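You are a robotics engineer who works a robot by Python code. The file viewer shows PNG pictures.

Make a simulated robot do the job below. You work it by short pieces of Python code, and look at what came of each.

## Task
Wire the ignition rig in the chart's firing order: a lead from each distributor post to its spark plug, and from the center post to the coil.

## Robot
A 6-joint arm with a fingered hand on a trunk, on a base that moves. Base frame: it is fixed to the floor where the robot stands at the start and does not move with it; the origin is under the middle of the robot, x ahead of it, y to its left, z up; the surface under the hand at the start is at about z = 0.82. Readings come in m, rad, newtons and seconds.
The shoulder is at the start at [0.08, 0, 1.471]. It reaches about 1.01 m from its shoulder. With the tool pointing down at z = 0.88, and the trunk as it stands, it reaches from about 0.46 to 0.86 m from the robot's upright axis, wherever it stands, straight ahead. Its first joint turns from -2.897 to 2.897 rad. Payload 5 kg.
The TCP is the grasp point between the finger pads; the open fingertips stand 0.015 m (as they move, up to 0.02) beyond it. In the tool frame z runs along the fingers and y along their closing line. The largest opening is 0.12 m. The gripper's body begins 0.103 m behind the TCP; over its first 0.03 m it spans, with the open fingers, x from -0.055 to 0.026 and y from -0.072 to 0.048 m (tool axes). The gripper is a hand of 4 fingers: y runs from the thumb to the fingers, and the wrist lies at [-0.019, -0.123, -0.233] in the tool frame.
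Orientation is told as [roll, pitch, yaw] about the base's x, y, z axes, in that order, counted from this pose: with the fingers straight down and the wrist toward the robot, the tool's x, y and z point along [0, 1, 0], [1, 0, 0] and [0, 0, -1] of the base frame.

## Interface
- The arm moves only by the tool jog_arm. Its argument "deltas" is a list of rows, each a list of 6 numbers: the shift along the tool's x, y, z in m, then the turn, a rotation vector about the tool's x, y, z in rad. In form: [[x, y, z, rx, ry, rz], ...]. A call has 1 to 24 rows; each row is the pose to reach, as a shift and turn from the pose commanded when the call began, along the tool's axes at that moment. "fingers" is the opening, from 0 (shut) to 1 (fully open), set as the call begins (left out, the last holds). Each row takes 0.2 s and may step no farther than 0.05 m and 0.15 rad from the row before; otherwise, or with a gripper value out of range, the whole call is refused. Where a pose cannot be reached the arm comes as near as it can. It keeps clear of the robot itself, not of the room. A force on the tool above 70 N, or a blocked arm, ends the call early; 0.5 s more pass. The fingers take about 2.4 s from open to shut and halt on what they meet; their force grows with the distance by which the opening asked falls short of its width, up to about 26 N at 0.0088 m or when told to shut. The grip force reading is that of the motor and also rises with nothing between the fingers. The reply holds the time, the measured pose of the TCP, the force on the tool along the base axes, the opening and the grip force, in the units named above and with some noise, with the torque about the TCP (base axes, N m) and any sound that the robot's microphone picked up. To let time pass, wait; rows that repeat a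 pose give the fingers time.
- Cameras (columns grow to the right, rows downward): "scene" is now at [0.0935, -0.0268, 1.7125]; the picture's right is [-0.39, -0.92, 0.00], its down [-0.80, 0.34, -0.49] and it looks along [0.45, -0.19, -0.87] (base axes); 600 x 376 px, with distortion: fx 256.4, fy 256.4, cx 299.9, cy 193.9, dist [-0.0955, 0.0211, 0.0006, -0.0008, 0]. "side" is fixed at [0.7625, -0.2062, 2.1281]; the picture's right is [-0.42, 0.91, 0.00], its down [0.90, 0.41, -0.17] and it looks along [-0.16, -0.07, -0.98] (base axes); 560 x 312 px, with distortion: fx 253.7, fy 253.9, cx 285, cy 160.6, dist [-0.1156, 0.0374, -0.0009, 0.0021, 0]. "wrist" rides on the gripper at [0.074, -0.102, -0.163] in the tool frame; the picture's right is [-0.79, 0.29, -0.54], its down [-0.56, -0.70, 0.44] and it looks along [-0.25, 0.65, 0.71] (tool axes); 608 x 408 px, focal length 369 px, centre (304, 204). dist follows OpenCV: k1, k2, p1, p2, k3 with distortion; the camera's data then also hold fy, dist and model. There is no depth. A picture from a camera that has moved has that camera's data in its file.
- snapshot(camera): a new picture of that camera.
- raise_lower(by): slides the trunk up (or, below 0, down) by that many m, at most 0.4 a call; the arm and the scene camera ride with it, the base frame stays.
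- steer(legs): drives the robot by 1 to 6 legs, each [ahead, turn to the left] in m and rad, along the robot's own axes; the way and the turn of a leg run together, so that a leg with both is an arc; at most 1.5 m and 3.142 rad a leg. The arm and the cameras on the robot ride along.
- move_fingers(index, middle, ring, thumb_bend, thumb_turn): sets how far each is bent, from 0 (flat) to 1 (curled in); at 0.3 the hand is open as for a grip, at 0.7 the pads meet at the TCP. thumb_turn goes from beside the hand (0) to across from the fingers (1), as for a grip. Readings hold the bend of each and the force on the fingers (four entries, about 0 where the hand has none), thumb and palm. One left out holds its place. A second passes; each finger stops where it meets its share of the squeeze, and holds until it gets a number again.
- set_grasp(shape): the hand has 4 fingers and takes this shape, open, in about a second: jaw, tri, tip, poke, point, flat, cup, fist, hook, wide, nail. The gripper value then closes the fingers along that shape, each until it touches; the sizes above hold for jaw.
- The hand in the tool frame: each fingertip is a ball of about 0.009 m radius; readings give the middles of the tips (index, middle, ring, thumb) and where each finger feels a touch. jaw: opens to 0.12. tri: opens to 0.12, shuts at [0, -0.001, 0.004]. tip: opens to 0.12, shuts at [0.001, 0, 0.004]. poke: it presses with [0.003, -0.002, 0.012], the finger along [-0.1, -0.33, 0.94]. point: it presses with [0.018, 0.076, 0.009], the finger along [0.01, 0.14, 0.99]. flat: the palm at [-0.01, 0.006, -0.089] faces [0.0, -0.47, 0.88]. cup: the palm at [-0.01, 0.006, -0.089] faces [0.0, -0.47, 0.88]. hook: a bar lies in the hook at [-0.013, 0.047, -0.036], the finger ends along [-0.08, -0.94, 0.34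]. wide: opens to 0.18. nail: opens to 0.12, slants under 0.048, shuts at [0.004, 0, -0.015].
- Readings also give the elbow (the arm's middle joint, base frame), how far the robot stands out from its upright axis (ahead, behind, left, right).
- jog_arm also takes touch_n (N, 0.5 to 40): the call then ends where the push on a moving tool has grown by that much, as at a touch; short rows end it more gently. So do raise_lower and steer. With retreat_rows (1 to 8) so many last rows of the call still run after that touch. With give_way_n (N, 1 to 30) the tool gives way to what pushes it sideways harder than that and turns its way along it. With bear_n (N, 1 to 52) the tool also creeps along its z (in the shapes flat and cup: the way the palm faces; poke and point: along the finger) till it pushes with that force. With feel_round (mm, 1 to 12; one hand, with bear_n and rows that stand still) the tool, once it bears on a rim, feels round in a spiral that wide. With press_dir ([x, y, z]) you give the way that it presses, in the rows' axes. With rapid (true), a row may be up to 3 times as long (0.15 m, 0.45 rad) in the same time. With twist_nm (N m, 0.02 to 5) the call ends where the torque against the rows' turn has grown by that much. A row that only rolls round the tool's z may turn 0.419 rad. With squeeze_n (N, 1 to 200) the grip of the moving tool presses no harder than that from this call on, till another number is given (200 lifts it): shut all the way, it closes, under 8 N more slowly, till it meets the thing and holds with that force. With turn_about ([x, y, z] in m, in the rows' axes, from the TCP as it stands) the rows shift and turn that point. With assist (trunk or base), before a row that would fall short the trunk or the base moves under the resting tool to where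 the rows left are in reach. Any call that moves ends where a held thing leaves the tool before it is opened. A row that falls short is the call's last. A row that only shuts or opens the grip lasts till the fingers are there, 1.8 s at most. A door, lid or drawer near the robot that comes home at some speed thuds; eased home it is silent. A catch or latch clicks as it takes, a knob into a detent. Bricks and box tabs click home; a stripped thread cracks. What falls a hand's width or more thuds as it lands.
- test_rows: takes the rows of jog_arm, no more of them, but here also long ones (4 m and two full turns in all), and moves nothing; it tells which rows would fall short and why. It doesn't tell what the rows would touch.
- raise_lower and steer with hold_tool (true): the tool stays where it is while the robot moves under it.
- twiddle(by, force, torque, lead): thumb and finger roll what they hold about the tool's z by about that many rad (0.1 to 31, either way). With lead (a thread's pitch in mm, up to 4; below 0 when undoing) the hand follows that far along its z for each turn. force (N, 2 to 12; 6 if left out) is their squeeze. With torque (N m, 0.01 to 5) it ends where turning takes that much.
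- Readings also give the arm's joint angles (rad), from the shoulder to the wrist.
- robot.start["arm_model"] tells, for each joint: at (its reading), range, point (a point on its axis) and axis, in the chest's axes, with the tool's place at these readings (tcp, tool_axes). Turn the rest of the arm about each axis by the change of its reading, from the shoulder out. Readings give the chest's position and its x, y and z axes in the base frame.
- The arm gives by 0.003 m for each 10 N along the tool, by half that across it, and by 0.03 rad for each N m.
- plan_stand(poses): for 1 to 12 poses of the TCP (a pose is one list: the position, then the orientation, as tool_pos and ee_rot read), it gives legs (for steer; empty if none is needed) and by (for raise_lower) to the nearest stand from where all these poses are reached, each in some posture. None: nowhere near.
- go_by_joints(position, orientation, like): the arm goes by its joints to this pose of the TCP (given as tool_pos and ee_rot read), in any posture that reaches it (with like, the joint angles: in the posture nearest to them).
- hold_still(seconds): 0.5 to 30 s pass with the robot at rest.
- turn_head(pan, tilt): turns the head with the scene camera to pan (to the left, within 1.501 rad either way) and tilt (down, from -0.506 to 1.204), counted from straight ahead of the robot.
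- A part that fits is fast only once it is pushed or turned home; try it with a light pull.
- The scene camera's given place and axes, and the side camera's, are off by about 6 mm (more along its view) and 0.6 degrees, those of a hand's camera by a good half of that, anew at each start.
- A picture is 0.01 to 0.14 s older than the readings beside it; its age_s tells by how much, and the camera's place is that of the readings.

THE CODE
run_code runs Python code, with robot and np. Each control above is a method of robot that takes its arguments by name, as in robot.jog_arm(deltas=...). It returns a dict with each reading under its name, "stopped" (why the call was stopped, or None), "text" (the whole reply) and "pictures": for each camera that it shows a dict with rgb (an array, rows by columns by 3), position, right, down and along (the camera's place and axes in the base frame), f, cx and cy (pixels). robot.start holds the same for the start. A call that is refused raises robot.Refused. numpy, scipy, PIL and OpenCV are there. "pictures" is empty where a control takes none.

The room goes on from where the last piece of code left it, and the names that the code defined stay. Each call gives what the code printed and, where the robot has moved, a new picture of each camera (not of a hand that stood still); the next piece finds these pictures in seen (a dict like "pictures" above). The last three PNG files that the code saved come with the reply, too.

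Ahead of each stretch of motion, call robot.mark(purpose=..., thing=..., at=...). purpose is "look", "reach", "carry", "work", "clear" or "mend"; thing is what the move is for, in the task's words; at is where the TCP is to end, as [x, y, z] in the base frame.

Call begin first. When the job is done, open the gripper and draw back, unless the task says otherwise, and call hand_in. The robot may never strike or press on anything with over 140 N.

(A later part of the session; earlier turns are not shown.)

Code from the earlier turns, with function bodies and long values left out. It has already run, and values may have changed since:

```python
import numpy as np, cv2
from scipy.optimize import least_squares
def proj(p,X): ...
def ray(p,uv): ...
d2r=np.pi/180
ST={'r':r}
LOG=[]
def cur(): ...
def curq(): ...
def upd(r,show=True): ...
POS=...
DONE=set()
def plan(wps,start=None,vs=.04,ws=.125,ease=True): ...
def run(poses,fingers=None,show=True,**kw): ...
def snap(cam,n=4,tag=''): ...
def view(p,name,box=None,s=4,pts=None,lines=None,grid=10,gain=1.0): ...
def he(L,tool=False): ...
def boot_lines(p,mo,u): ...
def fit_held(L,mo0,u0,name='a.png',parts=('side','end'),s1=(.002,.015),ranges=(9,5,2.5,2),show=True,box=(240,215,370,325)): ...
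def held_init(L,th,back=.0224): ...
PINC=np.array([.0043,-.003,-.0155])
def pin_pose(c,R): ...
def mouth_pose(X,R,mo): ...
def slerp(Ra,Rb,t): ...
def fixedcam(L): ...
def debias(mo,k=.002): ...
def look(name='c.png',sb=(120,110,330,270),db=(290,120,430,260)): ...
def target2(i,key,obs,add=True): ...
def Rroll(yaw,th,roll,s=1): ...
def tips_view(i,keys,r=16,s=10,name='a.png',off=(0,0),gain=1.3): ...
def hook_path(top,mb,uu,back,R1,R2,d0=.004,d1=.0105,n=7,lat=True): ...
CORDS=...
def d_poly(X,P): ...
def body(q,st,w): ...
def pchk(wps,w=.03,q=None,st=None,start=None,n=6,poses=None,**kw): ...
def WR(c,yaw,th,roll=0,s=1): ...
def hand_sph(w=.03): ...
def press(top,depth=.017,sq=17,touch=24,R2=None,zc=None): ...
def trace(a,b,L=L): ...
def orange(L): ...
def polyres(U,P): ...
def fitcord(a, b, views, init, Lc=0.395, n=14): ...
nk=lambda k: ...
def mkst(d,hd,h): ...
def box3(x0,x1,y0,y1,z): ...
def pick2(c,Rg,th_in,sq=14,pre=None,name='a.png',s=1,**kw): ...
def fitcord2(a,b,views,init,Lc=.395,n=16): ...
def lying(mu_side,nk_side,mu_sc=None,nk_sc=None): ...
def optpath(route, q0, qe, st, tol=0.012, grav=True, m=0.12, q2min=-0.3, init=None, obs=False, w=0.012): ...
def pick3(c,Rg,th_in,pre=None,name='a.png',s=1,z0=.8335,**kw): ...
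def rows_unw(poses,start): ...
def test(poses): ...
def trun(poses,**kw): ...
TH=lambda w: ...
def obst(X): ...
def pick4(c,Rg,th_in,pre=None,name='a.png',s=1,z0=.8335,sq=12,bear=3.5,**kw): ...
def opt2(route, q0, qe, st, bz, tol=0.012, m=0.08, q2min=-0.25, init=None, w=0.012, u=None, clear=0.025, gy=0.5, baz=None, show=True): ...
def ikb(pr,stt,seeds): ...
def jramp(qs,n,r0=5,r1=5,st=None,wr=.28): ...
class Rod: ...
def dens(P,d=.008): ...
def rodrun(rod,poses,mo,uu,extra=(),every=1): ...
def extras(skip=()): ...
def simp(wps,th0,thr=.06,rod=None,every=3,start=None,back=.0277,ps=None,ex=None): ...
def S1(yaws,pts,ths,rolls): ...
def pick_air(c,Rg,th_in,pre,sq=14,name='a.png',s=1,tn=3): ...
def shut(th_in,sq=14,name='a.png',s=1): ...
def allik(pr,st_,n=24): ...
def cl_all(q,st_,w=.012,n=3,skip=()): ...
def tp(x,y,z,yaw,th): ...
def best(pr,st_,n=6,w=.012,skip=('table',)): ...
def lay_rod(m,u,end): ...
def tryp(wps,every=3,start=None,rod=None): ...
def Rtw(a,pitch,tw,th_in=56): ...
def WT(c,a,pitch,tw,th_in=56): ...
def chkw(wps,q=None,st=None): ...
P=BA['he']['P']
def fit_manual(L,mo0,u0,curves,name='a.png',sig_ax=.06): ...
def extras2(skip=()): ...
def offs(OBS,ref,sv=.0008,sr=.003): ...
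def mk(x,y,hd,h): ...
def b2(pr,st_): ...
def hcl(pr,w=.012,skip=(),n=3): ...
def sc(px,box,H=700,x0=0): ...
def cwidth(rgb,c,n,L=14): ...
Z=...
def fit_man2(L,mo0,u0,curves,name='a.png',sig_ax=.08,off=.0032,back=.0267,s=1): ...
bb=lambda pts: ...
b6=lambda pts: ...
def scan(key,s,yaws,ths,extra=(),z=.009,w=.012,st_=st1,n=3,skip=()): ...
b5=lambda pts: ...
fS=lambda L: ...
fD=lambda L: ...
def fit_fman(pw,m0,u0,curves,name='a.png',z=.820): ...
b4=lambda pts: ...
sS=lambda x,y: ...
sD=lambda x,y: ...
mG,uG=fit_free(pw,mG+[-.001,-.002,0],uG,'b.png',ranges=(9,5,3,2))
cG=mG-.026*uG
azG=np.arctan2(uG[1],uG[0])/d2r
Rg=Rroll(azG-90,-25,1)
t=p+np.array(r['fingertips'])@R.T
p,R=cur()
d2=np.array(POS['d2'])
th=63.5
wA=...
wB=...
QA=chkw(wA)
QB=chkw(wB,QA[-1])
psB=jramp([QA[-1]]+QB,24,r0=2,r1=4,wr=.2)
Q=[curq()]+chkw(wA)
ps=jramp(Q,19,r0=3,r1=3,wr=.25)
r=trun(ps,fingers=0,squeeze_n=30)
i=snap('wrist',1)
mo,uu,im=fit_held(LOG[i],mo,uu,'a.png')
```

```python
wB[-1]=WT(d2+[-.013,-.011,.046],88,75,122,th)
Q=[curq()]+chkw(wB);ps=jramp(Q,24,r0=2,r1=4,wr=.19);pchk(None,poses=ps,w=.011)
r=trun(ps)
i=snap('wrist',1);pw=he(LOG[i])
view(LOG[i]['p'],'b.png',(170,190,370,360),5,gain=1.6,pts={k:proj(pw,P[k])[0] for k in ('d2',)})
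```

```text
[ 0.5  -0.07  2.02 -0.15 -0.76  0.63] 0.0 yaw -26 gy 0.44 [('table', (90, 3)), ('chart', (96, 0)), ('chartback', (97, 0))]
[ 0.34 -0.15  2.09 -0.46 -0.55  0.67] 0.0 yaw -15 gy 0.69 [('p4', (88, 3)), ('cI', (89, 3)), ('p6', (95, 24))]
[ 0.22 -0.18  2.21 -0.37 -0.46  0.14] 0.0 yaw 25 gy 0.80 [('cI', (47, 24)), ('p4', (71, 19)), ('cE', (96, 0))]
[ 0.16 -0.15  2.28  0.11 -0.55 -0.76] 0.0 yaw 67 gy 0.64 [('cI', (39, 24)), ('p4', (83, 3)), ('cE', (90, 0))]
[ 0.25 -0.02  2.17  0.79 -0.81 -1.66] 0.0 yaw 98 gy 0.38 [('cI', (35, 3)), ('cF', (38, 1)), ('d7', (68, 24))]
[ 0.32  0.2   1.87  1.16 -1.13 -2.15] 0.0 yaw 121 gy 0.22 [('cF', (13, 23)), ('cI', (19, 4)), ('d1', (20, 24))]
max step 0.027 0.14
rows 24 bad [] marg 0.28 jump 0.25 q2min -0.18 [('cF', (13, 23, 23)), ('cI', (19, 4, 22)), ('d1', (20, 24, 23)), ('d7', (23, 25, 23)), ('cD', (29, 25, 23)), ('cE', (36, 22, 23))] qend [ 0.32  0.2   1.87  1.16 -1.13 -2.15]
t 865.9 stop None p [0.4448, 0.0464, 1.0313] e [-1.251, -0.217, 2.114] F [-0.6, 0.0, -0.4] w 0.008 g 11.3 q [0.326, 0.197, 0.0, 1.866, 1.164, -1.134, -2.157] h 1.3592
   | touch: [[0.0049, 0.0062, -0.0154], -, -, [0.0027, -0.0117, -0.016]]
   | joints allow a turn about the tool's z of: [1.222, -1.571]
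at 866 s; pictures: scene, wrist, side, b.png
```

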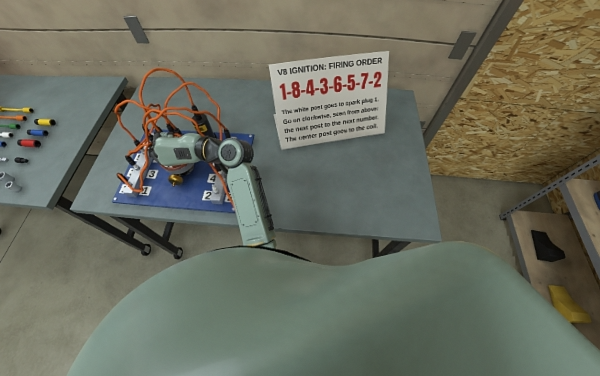

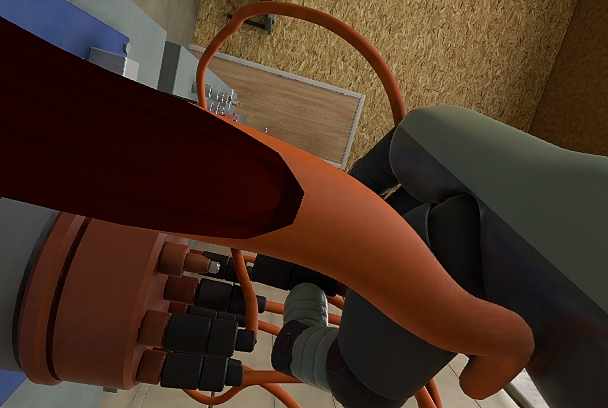

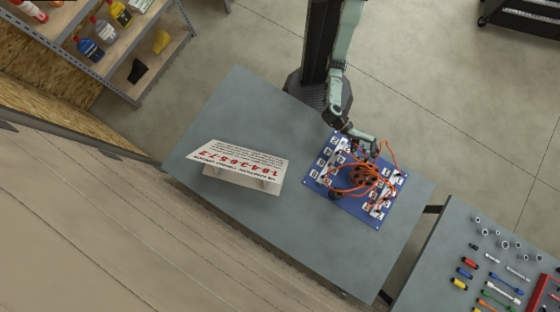

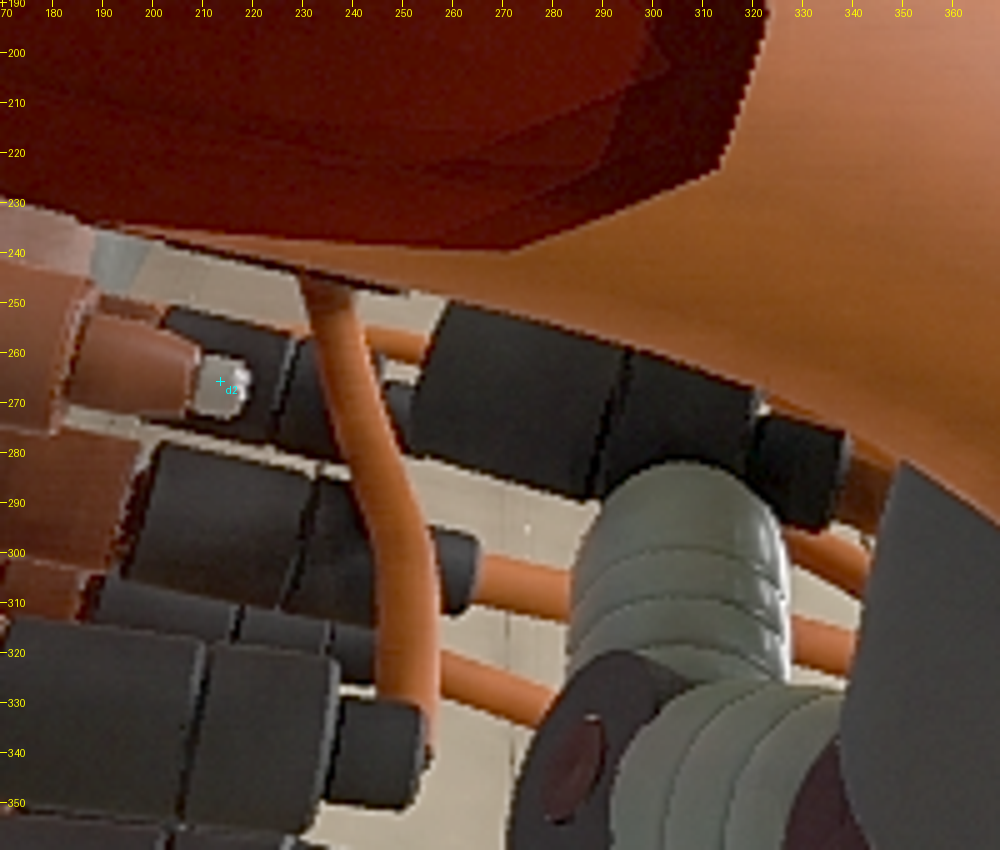

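```python
mo,uu=fit_man2(LOG[i],mo,uu,[([0],b5([(446,307),(428,370),(413,440)])),([2,3],b5([(425,456),(470,468),(530,485),(582,497)])),([1],b5([(626,357),(610,420),(594,482)])),([4],b5([(764,395),(755,435)])),([8,9],b5([(778,415),(835,428),(792,521),(820,530)])),([7],b5([(849,447),(843,490),(832,524)]))],sig_ax=.1,back=.0282,off=.003)
top=target2(i,'d2',{'d2':(213.4,266.5)});print(top,top-d2)
p,R=cur();print('mouth-top',p+R@debias(mo,.0012)-top,'dir',R@uu)
tips_view(i,['d2'],name='b.png')
j1,j2=look('c.png',(140,90,300,230),(290,110,420,220))
```

```text
mouth [ 0.0279 -0.0043 -0.    ] th 61.9 uy -2.5 back 0.027930147871454272 res [ 1.4  0.4  0.2  0.3  0.   0.1  1.2  1.7  0.5  0.8  0.1  0.   3.5  2.3  1.   0.6  1.7  3.3  2.9 -0.5 -1.   0.7 -0.3]
pnp res 0.0 shift [ 0.0003 -0.0002  0.    ]
[0.4464 0.0475 0.9849] [ 0.0003 -0.0002  0.    ]
mouth-top [-0.0106 -0.0054  0.0195] dir [ 0.0571  0.2328 -0.9709]
at 866 s; pictures: a.png, b.png, c.png
```

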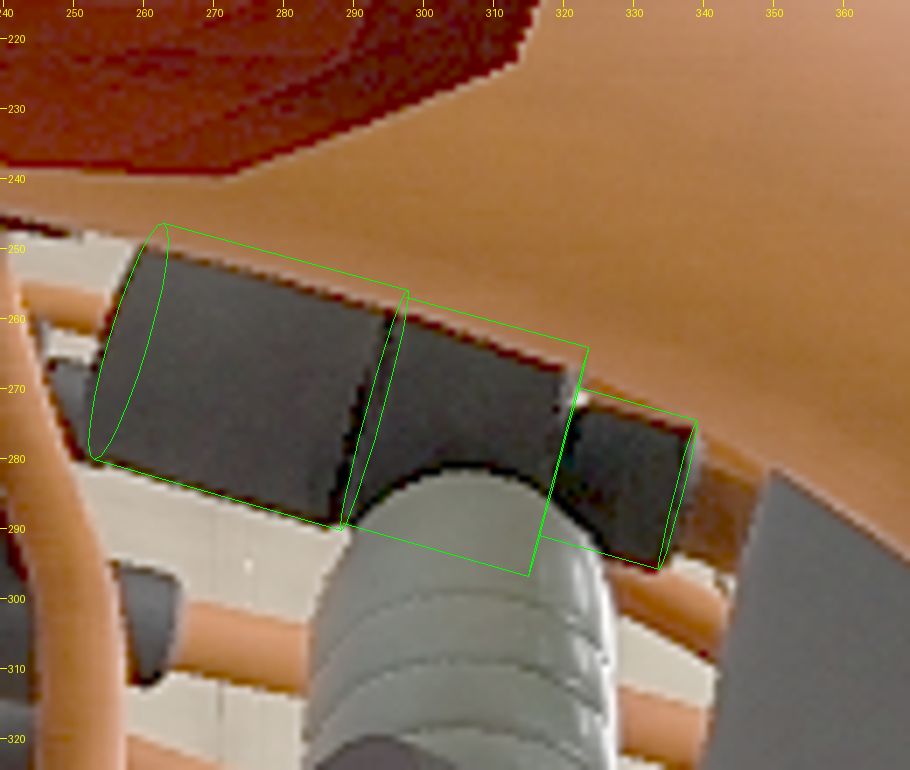

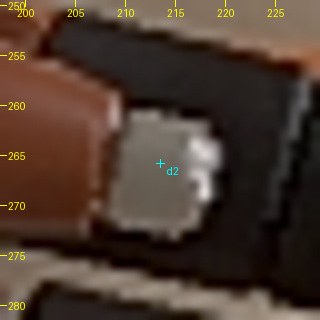

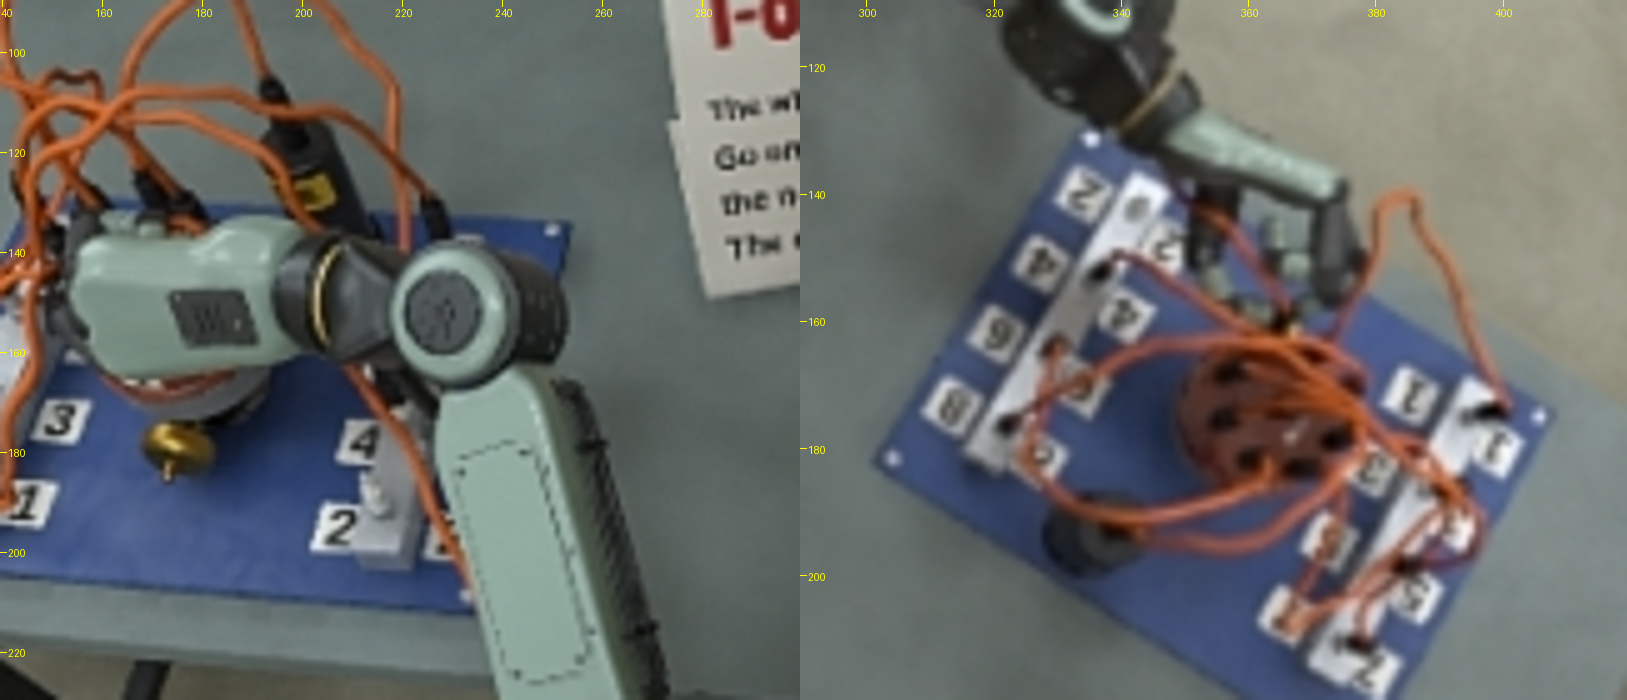

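```python
mb=debias(mo,.0012)
for yaw,th_ in [(121,66),(124,66),(127,66),(124,70),(124,62)]:
    R2=Rroll(yaw,th_,2);A,B=hook_path(top,mb,uu,.028,R,R2,n=4)
    print(yaw,th_);pchk(None,poses=A+B+[(B[-1][0]-Z*.008,R2)],w=.010)
```

```text
tilt 14 az -104
121 66
rows 10 bad [] marg 0.74 jump 0.06 q2min 0.2 [('cF', (-6, 22, 9)), ('d1', (2, 22, 9)), ('d2', (4, 24, 9)), ('d7', (5, 19, 9)), ('cD', (10, 19, 8)), ('cI', (22, 13, 4))] qend [ 0.27  0.25  1.81  0.96 -1.21 -2.14]
tilt 14 az -104
124 66
rows 10 bad [] marg 0.74 jump 0.05 q2min 0.2 [('cF', (-5, 22, 8)), ('d7', (3, 19, 9)), ('d1', (4, 22, 9)), ('d2', (4, 24, 9)), ('cD', (9, 19, 8)), ('cI', (17, 13, 9))] qend [ 0.29  0.27  1.78  1.01 -1.25 -2.19]
tilt 14 az -104
127 66
rows 10 bad [] marg 0.7 jump 0.05 q2min 0.2 [('cF', (-3, 22, 9)), ('d7', (2, 19, 9)), ('d2', (4, 24, 9)), ('d1', (5, 24, 8)), ('cD', (7, 19, 8)), ('cI', (12, 13, 9))] qend [ 0.31  0.29  1.75  1.05 -1.3  -2.23]
tilt 14 az -104
124 70
rows 10 bad [] marg 0.73 jump 0.05 q2min 0.2 [('cF', (-3, 22, 8)), ('d1', (4, 18, 9)), ('d7', (4, 19, 9)), ('d2', (4, 24, 9)), ('cD', (9, 19, 8)), ('cI', (19, 13, 9))] qend [ 0.29  0.24  1.78  1.06 -1.2  -2.27]
tilt 14 az -104
124 62
rows 10 bad [] marg 0.68 jump 0.06 q2min 0.2 [('cF', (-7, 22, 9)), ('d1', (0, 22, 9)), ('d7', (3, 19, 9)), ('d2', (4, 24, 9)), ('cD', (8, 19, 8)), ('cI', (15, 13, 9))] qend [ 0.29  0.3   1.78  0.97 -1.31 -2.11]
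at 866 s; pictures: none, as the robot has not moved
```

```python
R2=Rroll(124,67,2);R1=slerp(R,R2,.25);A,B=hook_path(top,mb,uu,.028,R1,R2,n=4)
m0=p+R@mb;A0=[mouth_pose(m0+(top+Z*.009-m0)*.4,slerp(R,R1,.4),mb),A[0],(A[1][0]+Z*.0012,R1)]
robot.mark(purpose='work',thing='boot onto distributor post 2',at=B[-1][0].tolist())
r=trun(A0)
i=snap('wrist',1)
view(LOG[i]['p'],'b.png',(220,215,350,315),8,gain=1.8,pts={'d2':proj(he(LOG[i]),top)[0]},lines=boot_lines(he(LOG[i],True),mo,uu)[:4])
p,R=cur();print('mouth-top',p+R@mb-top,'dir',R@uu)
```

```text
tilt 11 az -108
t 867.1 stop None p [0.4535, 0.0529, 1.0159] e [-1.228, -0.178, 2.124] F [-0.3, -0.5, -0.7] w 0.008 g 12.3 q [0.319, 0.225, 0.0, 1.813, 1.141, -1.154, -2.182] h 1.3592
   | touch: [[0.0044, 0.0058, -0.0133], -, -, [0.0031, -0.011, -0.0153]]
   | joints allow a turn about the tool's z of: [1.222, -1.396]
mouth-top [-0.0018 -0.0002  0.0043] dir [ 0.0551  0.1896 -0.9803]
at 867 s; pictures: scene, wrist, side, b.png
```

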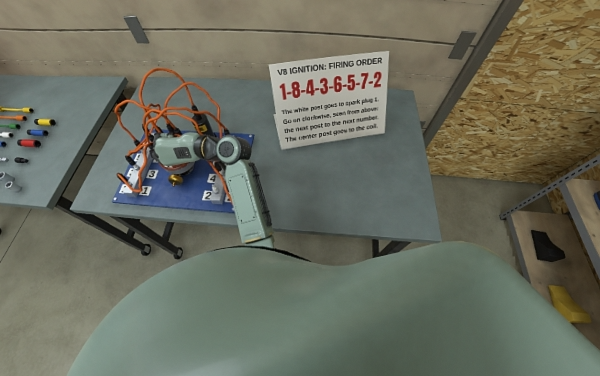

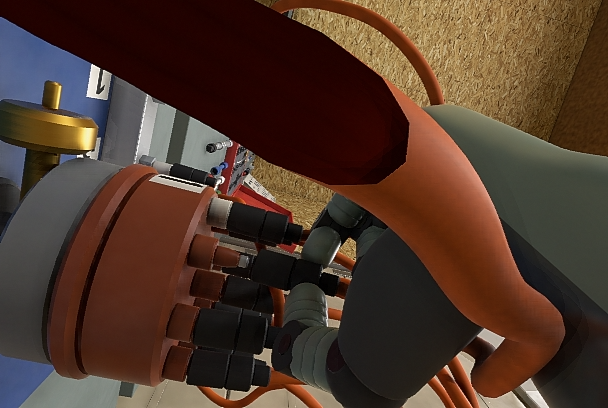

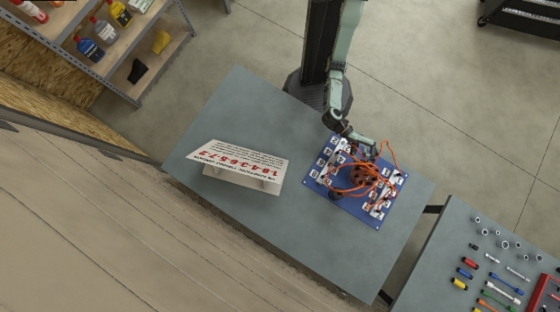

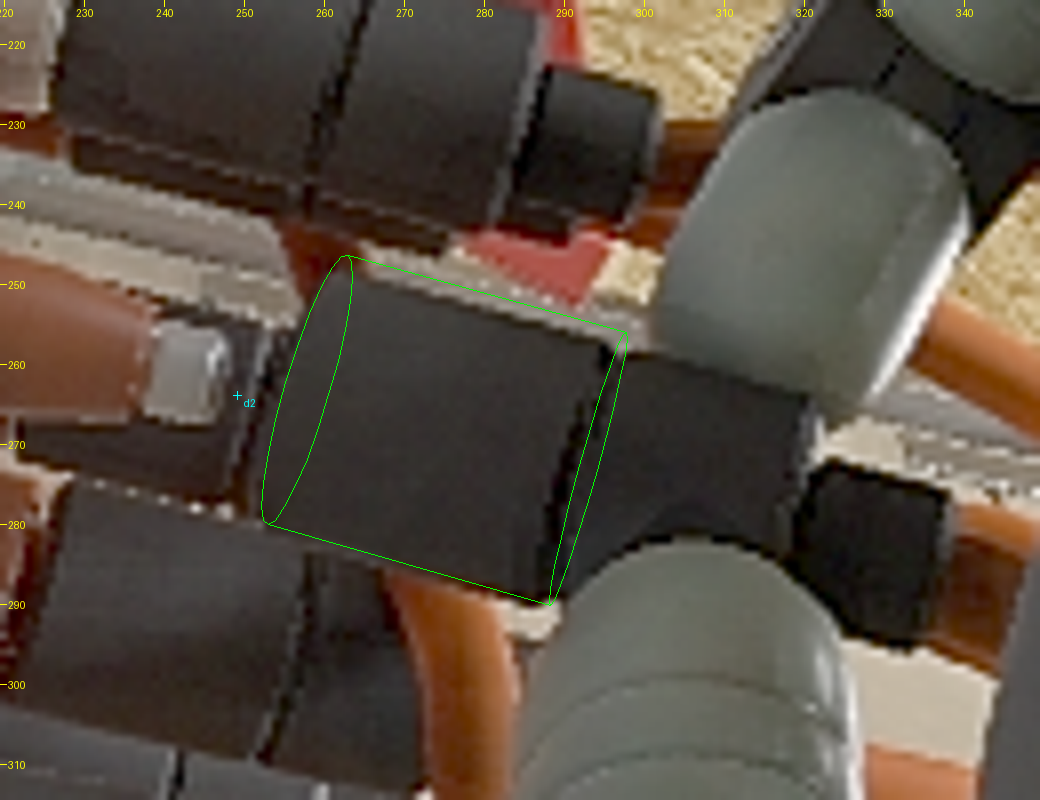

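```python
upd(robot.hold_still(seconds=.5),show=False) if False else None
i=snap('wrist',2)
mo2,uu2,_=fit_held(LOG[i],mo+[0,-.0005,.001],uu,'a.png',ranges=(3,2,1.5))
tips_view(i,['d2'],name='b.png')
p,R=cur();print('mouth-top',p+R@debias(mo2,.0012)-top,'dir',R@uu2,proj(he(LOG[i]),top))
```

```text
held mouth [ 0.0276 -0.0022  0.0048] u [0.8616 0.0133 0.5075] th 59.5 uy 0.8 back 0.0301 off [-0.0027  0.0004  0.0046] (25, 25, 0.38)
mouth-top [0.001  0.0042 0.0034] dir [ 0.062   0.2581 -0.9641] [[249.1955 263.9274]]
at 870 s; pictures: a.png, b.png
```

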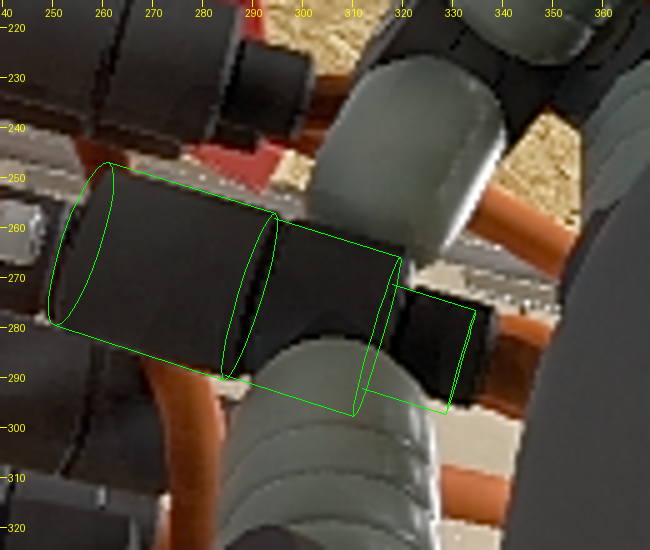

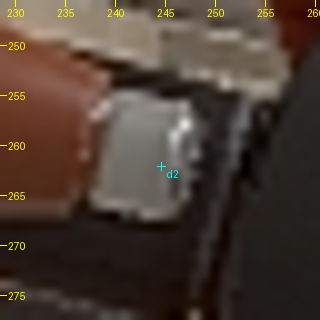

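```python
view(LOG[i]['p'],'b.png',(235,235,345,305),10,grid=5,gain=2.2)
b8=lambda pts:[(220+x/8-.5,215+y/8-.5) for x,y in pts]
mo3,uu3=fit_man2(LOG[i],mo,uu,[([0],b8([(318,300),(290,375),(268,460),(260,508)])),([2,3],b8([(420,295),(520,322),(596,342),(400,563),(480,588),(540,602)])),([1],b8([(608,352),(578,450),(551,570)])),([5,6],b8([(660,360),(790,393)])),([4],b8([(816,408),(797,480)])),([8,9],b8([(835,463),(940,489),(870,640),(908,650)])),([7],b8([(952,512),(941,590),(926,638)]))],sig_ax=.1,back=.0282,off=.0035)
OB2=[(i,P['d2'],(242.7,261.0)),(i-3 if False else [k for k,L in enumerate(LOG) if L['cam']=='wrist' and abs(L['t']-865.9)<.3][0],P['d2'],(213.4,266.5))]
t2=target2(i,'d2',{'d2':(242.7,261.0)});print(t2,t2-top)
print('mouth-top',p+R@debias(mo3,.0012)-t2,'dir',R@uu3)
```

```text
mouth [ 0.0286 -0.0061 -0.001 ] th 66.3 uy -6.2 back 0.028056051260177597 res [ 0.1  0.9  0.7  0.   1.5  1.7  1.7  3.6  2.6  3.   1.   1.4  0.7  0.   0.3  0.4  1.4  2.1  1.7  0.7  0.8  0.9  1.9  2.1 -0.5 -0.4 -0.  -0.1]
pnp res 0.0 shift [-0.0003  0.0002 -0.0011]
[0.4458 0.0479 0.9838] [-0.0006  0.0003 -0.0011]
mouth-top [-0.0012 -0.0027  0.0048] dir [ 0.0235  0.0954 -0.9952]
at 870 s; pictures: b.png, a.png
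```

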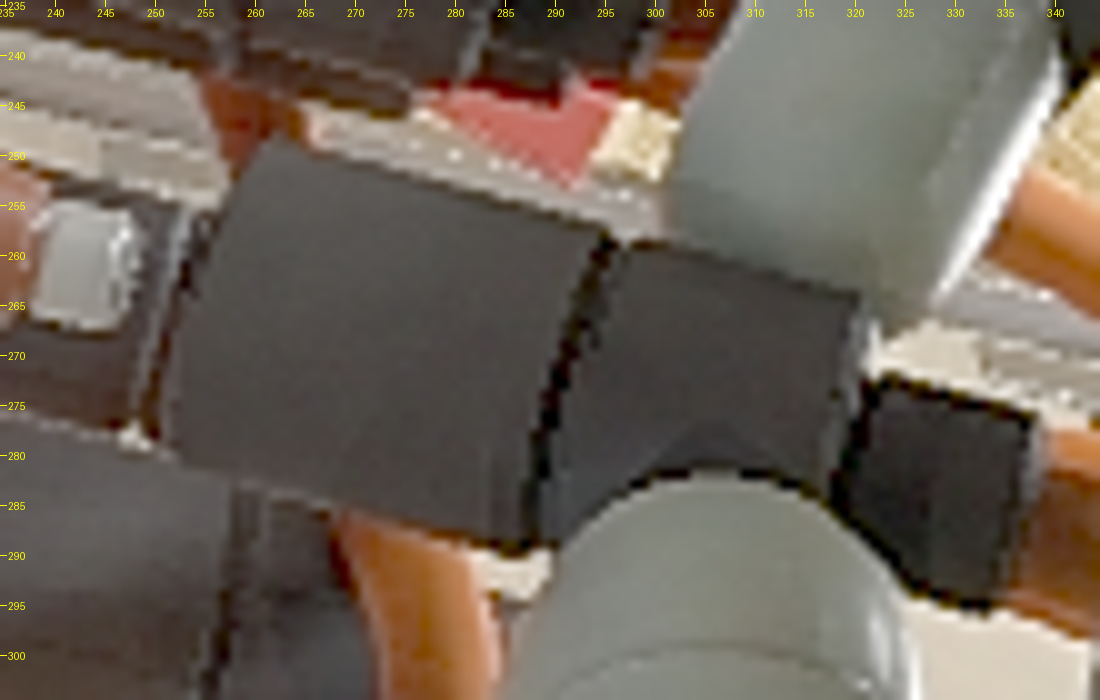

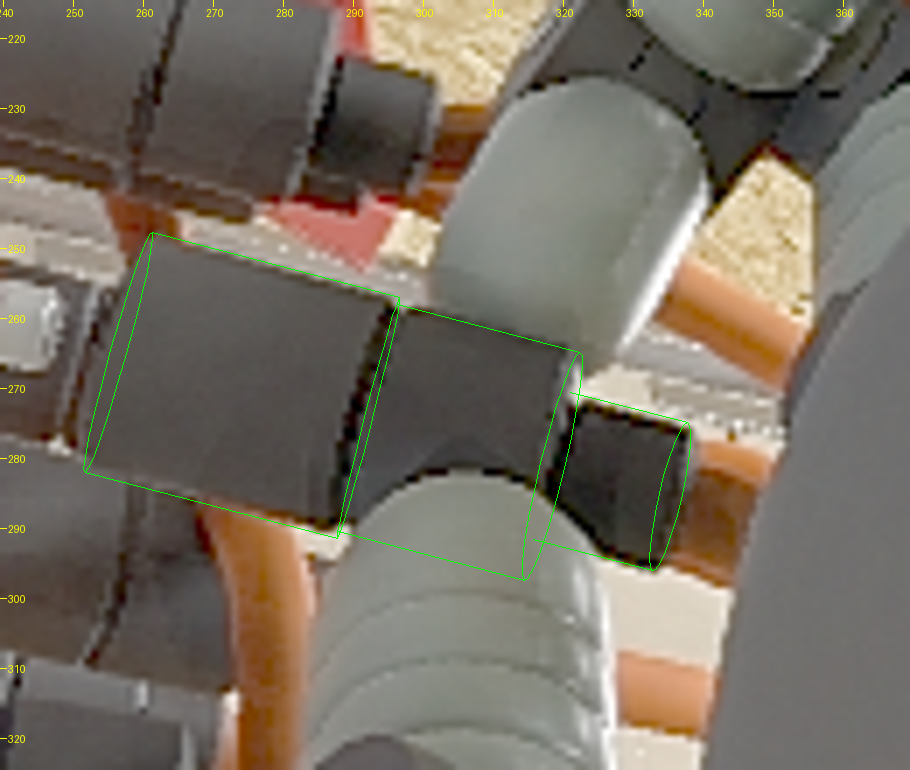

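```python
mo=.4*mo2+.35*mo3+.25*mo;uu=.4*uu2+.35*uu3+.25*uu;uu/=np.linalg.norm(uu);mb=debias(mo,.0012);top=t2+[0,0,.0004]
print('mouth-top',p+R@mb-top)
A,B=hook_path(top,mb,uu,.0285,R1,R2,n=4)
r=trun(A[2:]+B,touch_n=6)
i=snap('wrist',1)
view(LOG[i]['p'],'b.png',(220,215,350,315),8,gain=1.8,pts={'d2':proj(he(LOG[i]),top)[0]})
```

```text
mouth-top [-0.0001  0.0005  0.0044]
tilt 11 az -106
t 874.1 stop None p [0.4551, 0.0562, 1.0011] e [-1.17, -0.028, 2.164] F [-1.4, -1.6, 2.0] w 0.0089 g 21.6 q [0.293, 0.265, 0.0, 1.81, 1.007, -1.257, -2.183] h 1.3595
   | touch: [[0.0051, 0.0058, -0.0153], -, -, [0.0028, -0.0113, -0.0152]]
   | joints allow a turn about the tool's z of: [1.396, -1.396]
at 874 s; pictures: scene, wrist, side, b.png
```

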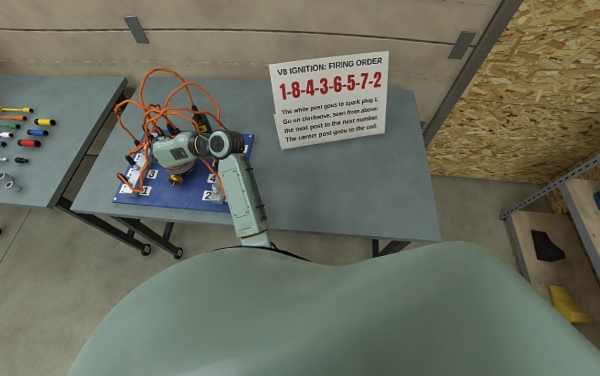

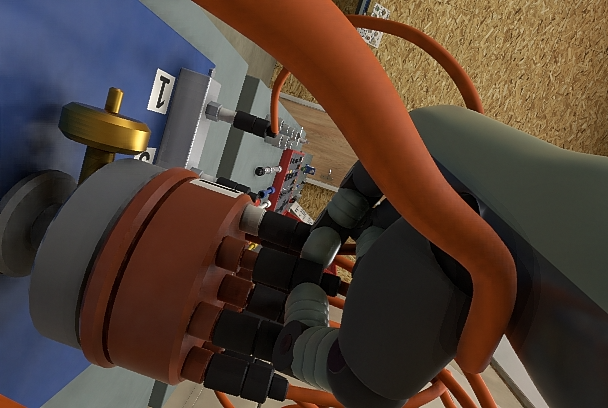

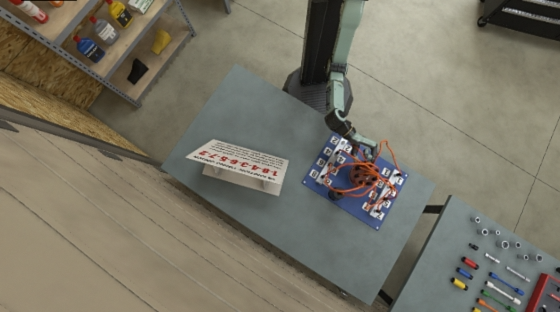

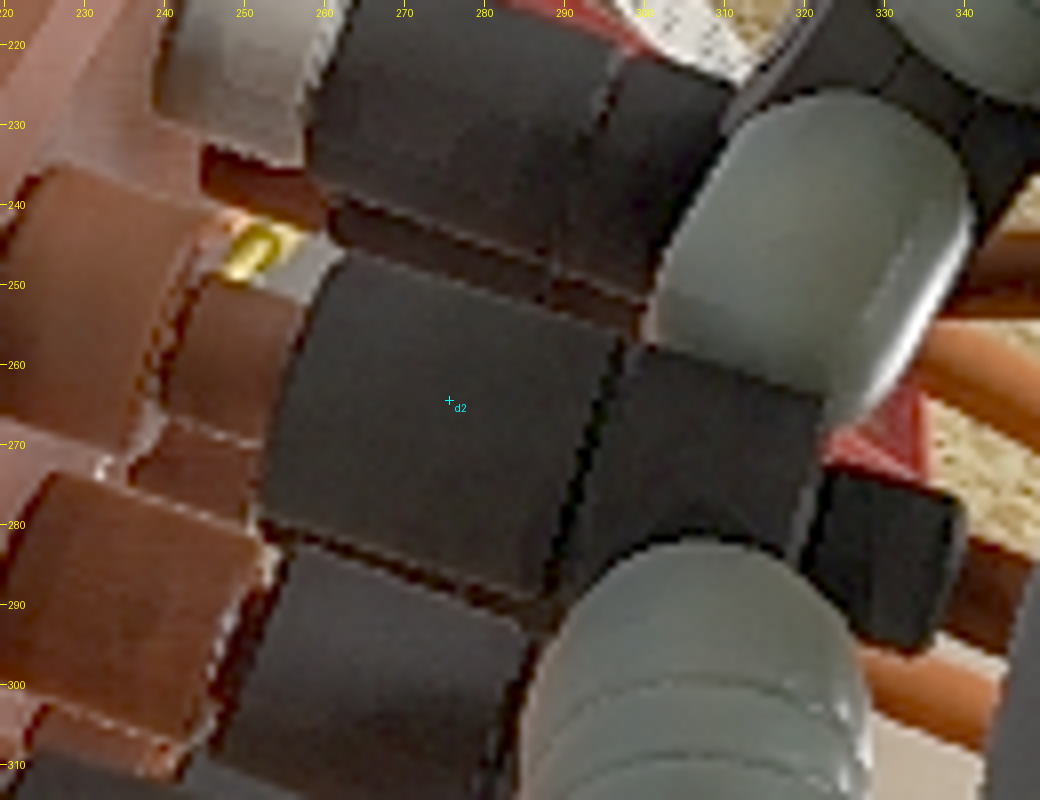

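```python
p,R=cur();t=np.array(ST['r']['fingertips']);c=p+R@((t[0]+t[3])/2);print(c-top)
r=press(np.r_[c[:2]+[-.0003,-.0004],top[2]],depth=.017,sq=24)
i=snap('wrist',1);view(LOG[i]['p'],'b.png',(220,215,350,315),8,gain=1.8)
p,R=cur();t=np.array(r['fingertips']);print('pinch-top',p+R@((t[0]+t[3])/2)-top)
j1,j2=look('c.png',(140,90,300,230),(290,100,420,220))
```

```text
[-0.0023 -0.0037  0.0196]
pinch-top [0.0003 0.0004 0.0196]
rows 6 bad [] marg 0.75 jump 0.01 q2min 0.25 [('cF', (-2, 22, 0)), ('d2', (1, 24, 5)), ('d7', (6, 19, 5))] qend [ 0.3   0.25  1.78  1.02 -1.23 -2.23]
t 876.0 stop None p [0.4534, 0.0578, 0.9935] e [-1.172, -0.031, 2.164] F [-2.9, -0.2, 15.4] w 0.009 g 23.7 q [0.291, 0.255, 0.0, 1.789, 1.018, -1.237, -2.213] h 1.3598
   | touch: [[0.0053, 0.0061, -0.0144], -, -, [0.0015, -0.0097, -0.0157]]
   | joints allow a turn about the tool's z of: [1.396, -1.396]
   | heard: snap
pinch-top [-0.0041 -0.0019  0.0118]
at 876 s; pictures: scene, wrist, side, b.png, c.png
```

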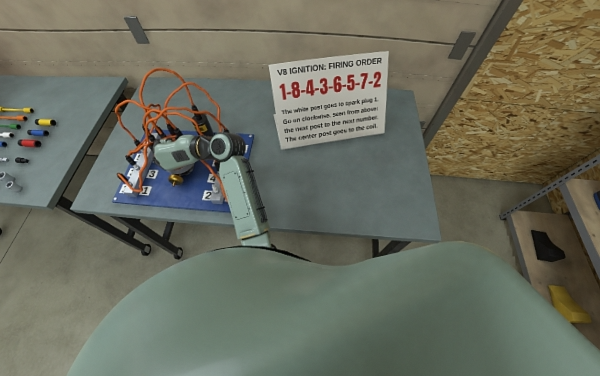

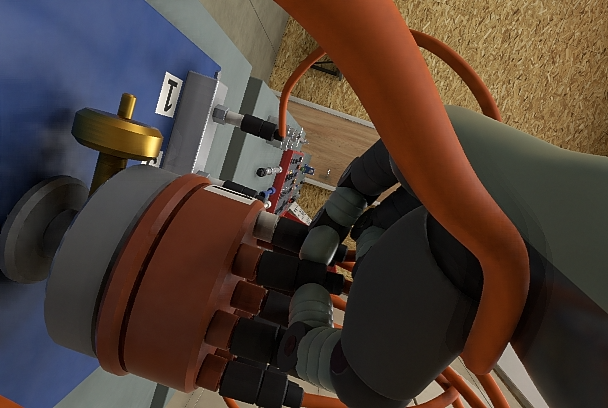

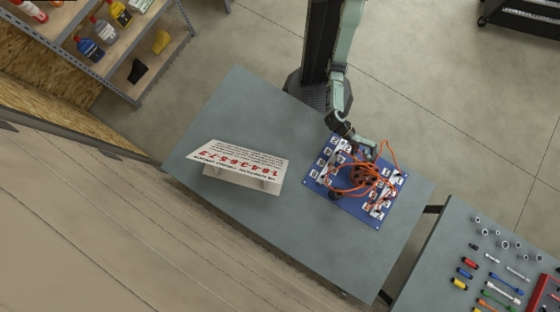

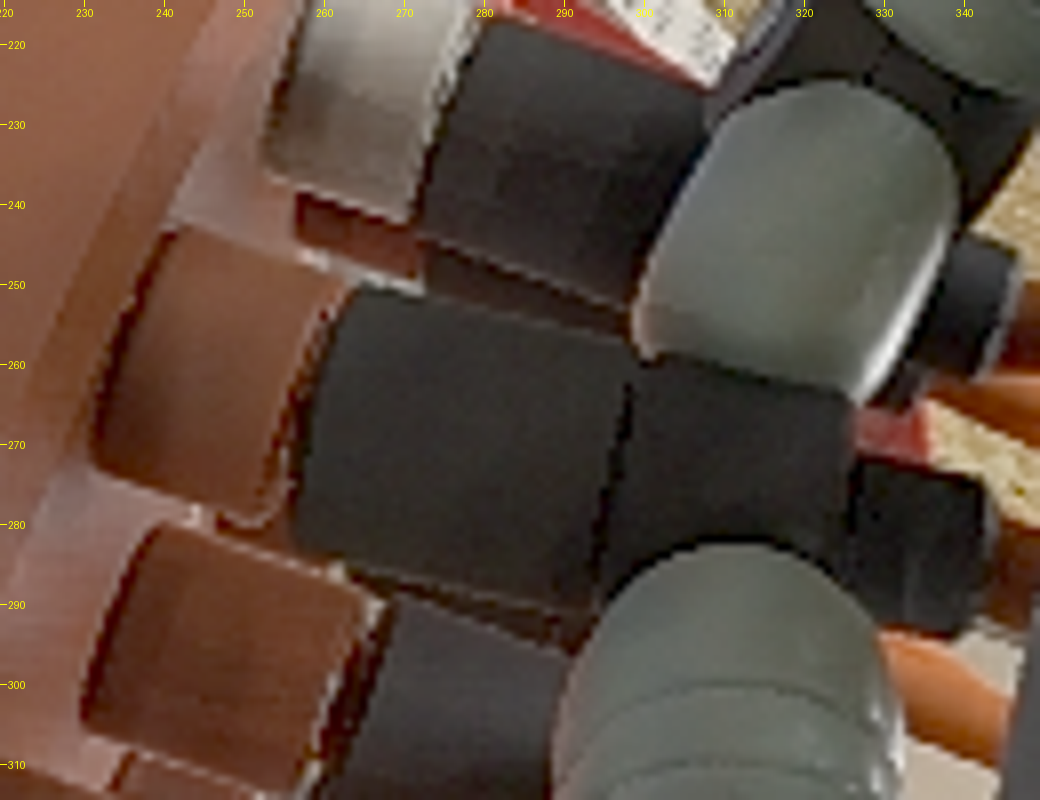

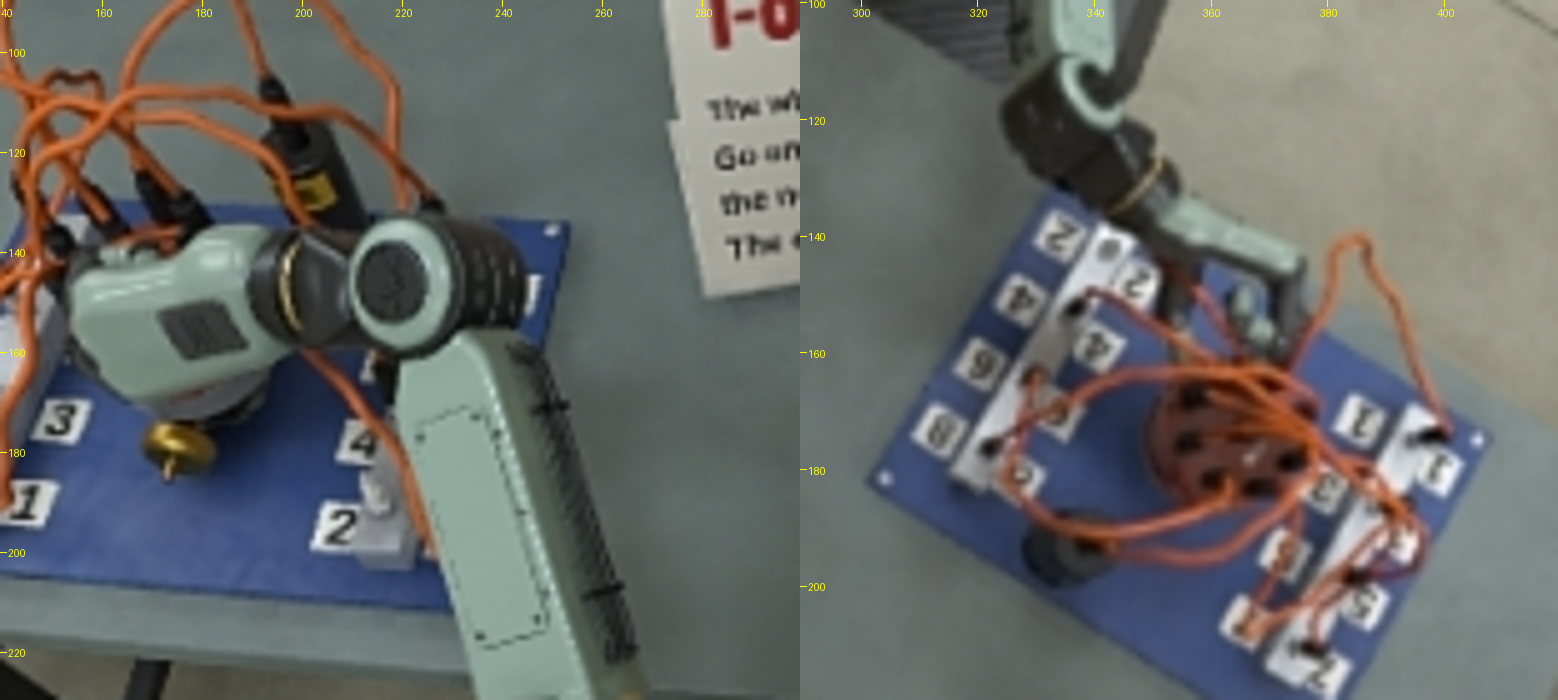

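```python
DONE.add('d2');S,D=fixedcam(LOG[j1]),fixedcam(LOG[j2]);pw=he(LOG[i]);sb=(140,90,300,230);db=(290,100,420,220)
def fitcord3(a,views,init,Lc=.395,n=16,up=True):
    I=np.array([a]+list(init),float);s=np.r_[0,np.cumsum(np.linalg.norm(np.diff(I,axis=0),axis=1))]
    X0=np.c_[[np.interp(np.linspace(0,s[-1],n),s,I[:,k]) for k in range(3)]].T
    def res(x):
        X=np.vstack([a,x.reshape(-1,3)]);e=[(np.linalg.norm(np.diff(X,axis=0),axis=1)-Lc/(n-1))/.002,(np.diff(X,2,axis=0)/.006).ravel(),np.minimum(X[:,2]-.83,0)/.002,(X[1,:2]-X[0,:2])/.006]
        for cam,P_,sg in views:
            for uv in P_:
                C_,v=ray(cam,uv);Y=X-C_;Y=Y-np.outer(Y@v,v);e.append(d_poly(np.zeros((1,3)),Y)/sg)
        return np.concatenate(e)
    r_=least_squares(res,X0[1:].ravel(),x_scale=.01);print('cost',round(r_.cost,1));return np.vstack([a,r_.x.reshape(-1,3)])
XG=fitcord3(nk('d2'),[(S,[sc(u,sb) for u in [(305,355),(345,393),(385,440),(412,495),(433,550)]],.003),(D,[sc(u,db,x0=800) for u in [(1232,340),(1200,295)]],.004),(pw,[(482,360),(503,310),(503,260),(450,195),(390,100),(335,15)],.002)],[[.44,.035,1.05],[.41,-.01,1.075],[.38,-.06,1.04],[.35,-.10,.95],[.31,-.14,.83]])
print(XG.round(3));p,R=cur();print(((XG-p)@R).round(3)[:11]);print('cam',pw['position'].round(3))
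CORDS['G']=XG;c0=p+R@PINC
bk=np.array([np.cos(213*d2r),np.sin(213*d2r),0]);lf=np.array([np.cos(124*d2r),np.sin(124*d2r),0])
wps=[WR(c0+bk*.025+Z*.002,124,67,2),WR(c0+bk*.06+lf*.008+Z*.0,122,67,2),WR(c0+bk*.095+lf*.03,117,66,2),WR(c0+bk*.12+lf*.06+Z*.005,108,62,1)]
chkw(wps);
```

```text
cost 10.2
[[ 0.446  0.048  1.009]
 [ 0.445  0.039  1.033]
 [ 0.44   0.022  1.051]
 [ 0.43   0.     1.059]
 [ 0.416 -0.021  1.056]
 [ 0.401 -0.038  1.044]
 [ 0.385 -0.053  1.029]
 [ 0.371 -0.067  1.012]
 [ 0.36  -0.082  0.993]
 [ 0.348 -0.095  0.974]
 [ 0.334 -0.105  0.954]
 [ 0.318 -0.111  0.934]
 [ 0.302 -0.117  0.914]
 [ 0.286 -0.122  0.894]
 [ 0.269 -0.127  0.874]
 [ 0.253 -0.132  0.854]]
[[-0.01  -0.004 -0.017]
 [-0.03  -0.009 -0.032]
 [-0.042 -0.02  -0.051]
 [-0.042 -0.033 -0.073]
 [-0.03  -0.043 -0.094]
 [-0.01  -0.049 -0.11 ]
 [ 0.012 -0.053 -0.124]
 [ 0.035 -0.057 -0.135]
 [ 0.059 -0.064 -0.144]
 [ 0.083 -0.068 -0.152]
 [ 0.108 -0.069 -0.16 ]]
cam [ 0.361 -0.126  0.985]
[ 0.31  0.2   1.87  1.02 -1.27 -2.19] 0.0 yaw 124 gy 0.03 [('cG', (-18, 5)), ('d2', (14, 24)), ('cF', (19, 22))]
[ 0.3   0.11  2.    0.99 -1.25 -2.14] 0.0 yaw 122 gy 0.03 [('cG', (-2, 4)), ('cF', (40, 22)), ('cI', (44, 4))]
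[ 0.23 -0.01  2.15  0.86 -1.17 -2.02] 0.0 yaw 117 gy 0.03 [('cG', (25, 4)), ('cF', (46, 22)), ('cap', (79, 24))]
[ 0.05 -0.08  2.29  0.52 -1.11 -1.69] 0.0 yaw 108 gy 0.02 [('cF', (46, 22)), ('cG', (68, 21)), ('p2', (111, 3))]
at 876 s; pictures: none, as the robot has not moved
```

```python
rt=-lf
wps=[WR(c0+bk*.025+Z*.004,124,67,2),WR(c0+bk*.055+Z*.002,124,67,2),WR(c0+bk*.085+rt*.008,124,67,2)]
robot.mark(purpose='clear',thing='boot on distributor post 2',at=wps[-1][0].tolist())
r=run([(p+Z*.002,R),(p+Z*.004,R),(p+Z*.005+bk*.001,R)],fingers=.15)
ps=plan(wps,vs=.014);pchk(None,poses=ps,w=.018)
r=trun(ps)
i=snap('wrist',1);view(LOG[i]['p'],'b.png',None,1.6,gain=1.4)
j1,j2=look('c.png',(140,90,300,250),(290,80,420,220))
```

```text
t 877.2 stop None p [0.4541, 0.0568, 0.9901] e [-1.169, -0.027, 2.164] F [-2.2, -2.9, 1.1] w 0.0203 g 0.0 q [0.293, 0.253, 0.0, 1.789, 1.018, -1.241, -2.215] h 1.36
   | touch: [[-0.0004, 0.0315, -0.0097], -, -, [0.0027, -0.011, -0.0154]]
   | joints allow a turn about the tool's z of: [1.396, -1.396]
rows 8 bad [] marg 0.54 jump 0.04 q2min 0.08 [('cG', (-20, 5, 1)), ('d2', (3, 24, 0)), ('cF', (4, 22, 0)), ('d1', (9, 24, 0)), ('d7', (13, 19, 0)), ('cD', (20, 19, 0))] qend [ 0.38  0.08  2.03  1.06 -1.33 -2.19]
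t 879.4 stop None p [0.386, 0.0069, 0.9925] e [-1.166, -0.041, 2.164] F [0.6, 1.1, 0.0] w 0.0189 g 0.0 q [0.374, 0.079, 0.0, 2.028, 1.058, -1.332, -2.187] h 1.3601
   | joints allow a turn about the tool's z of: [1.571, -1.396]
at 880 s; pictures: scene, wrist, side, b.png, c.png
```

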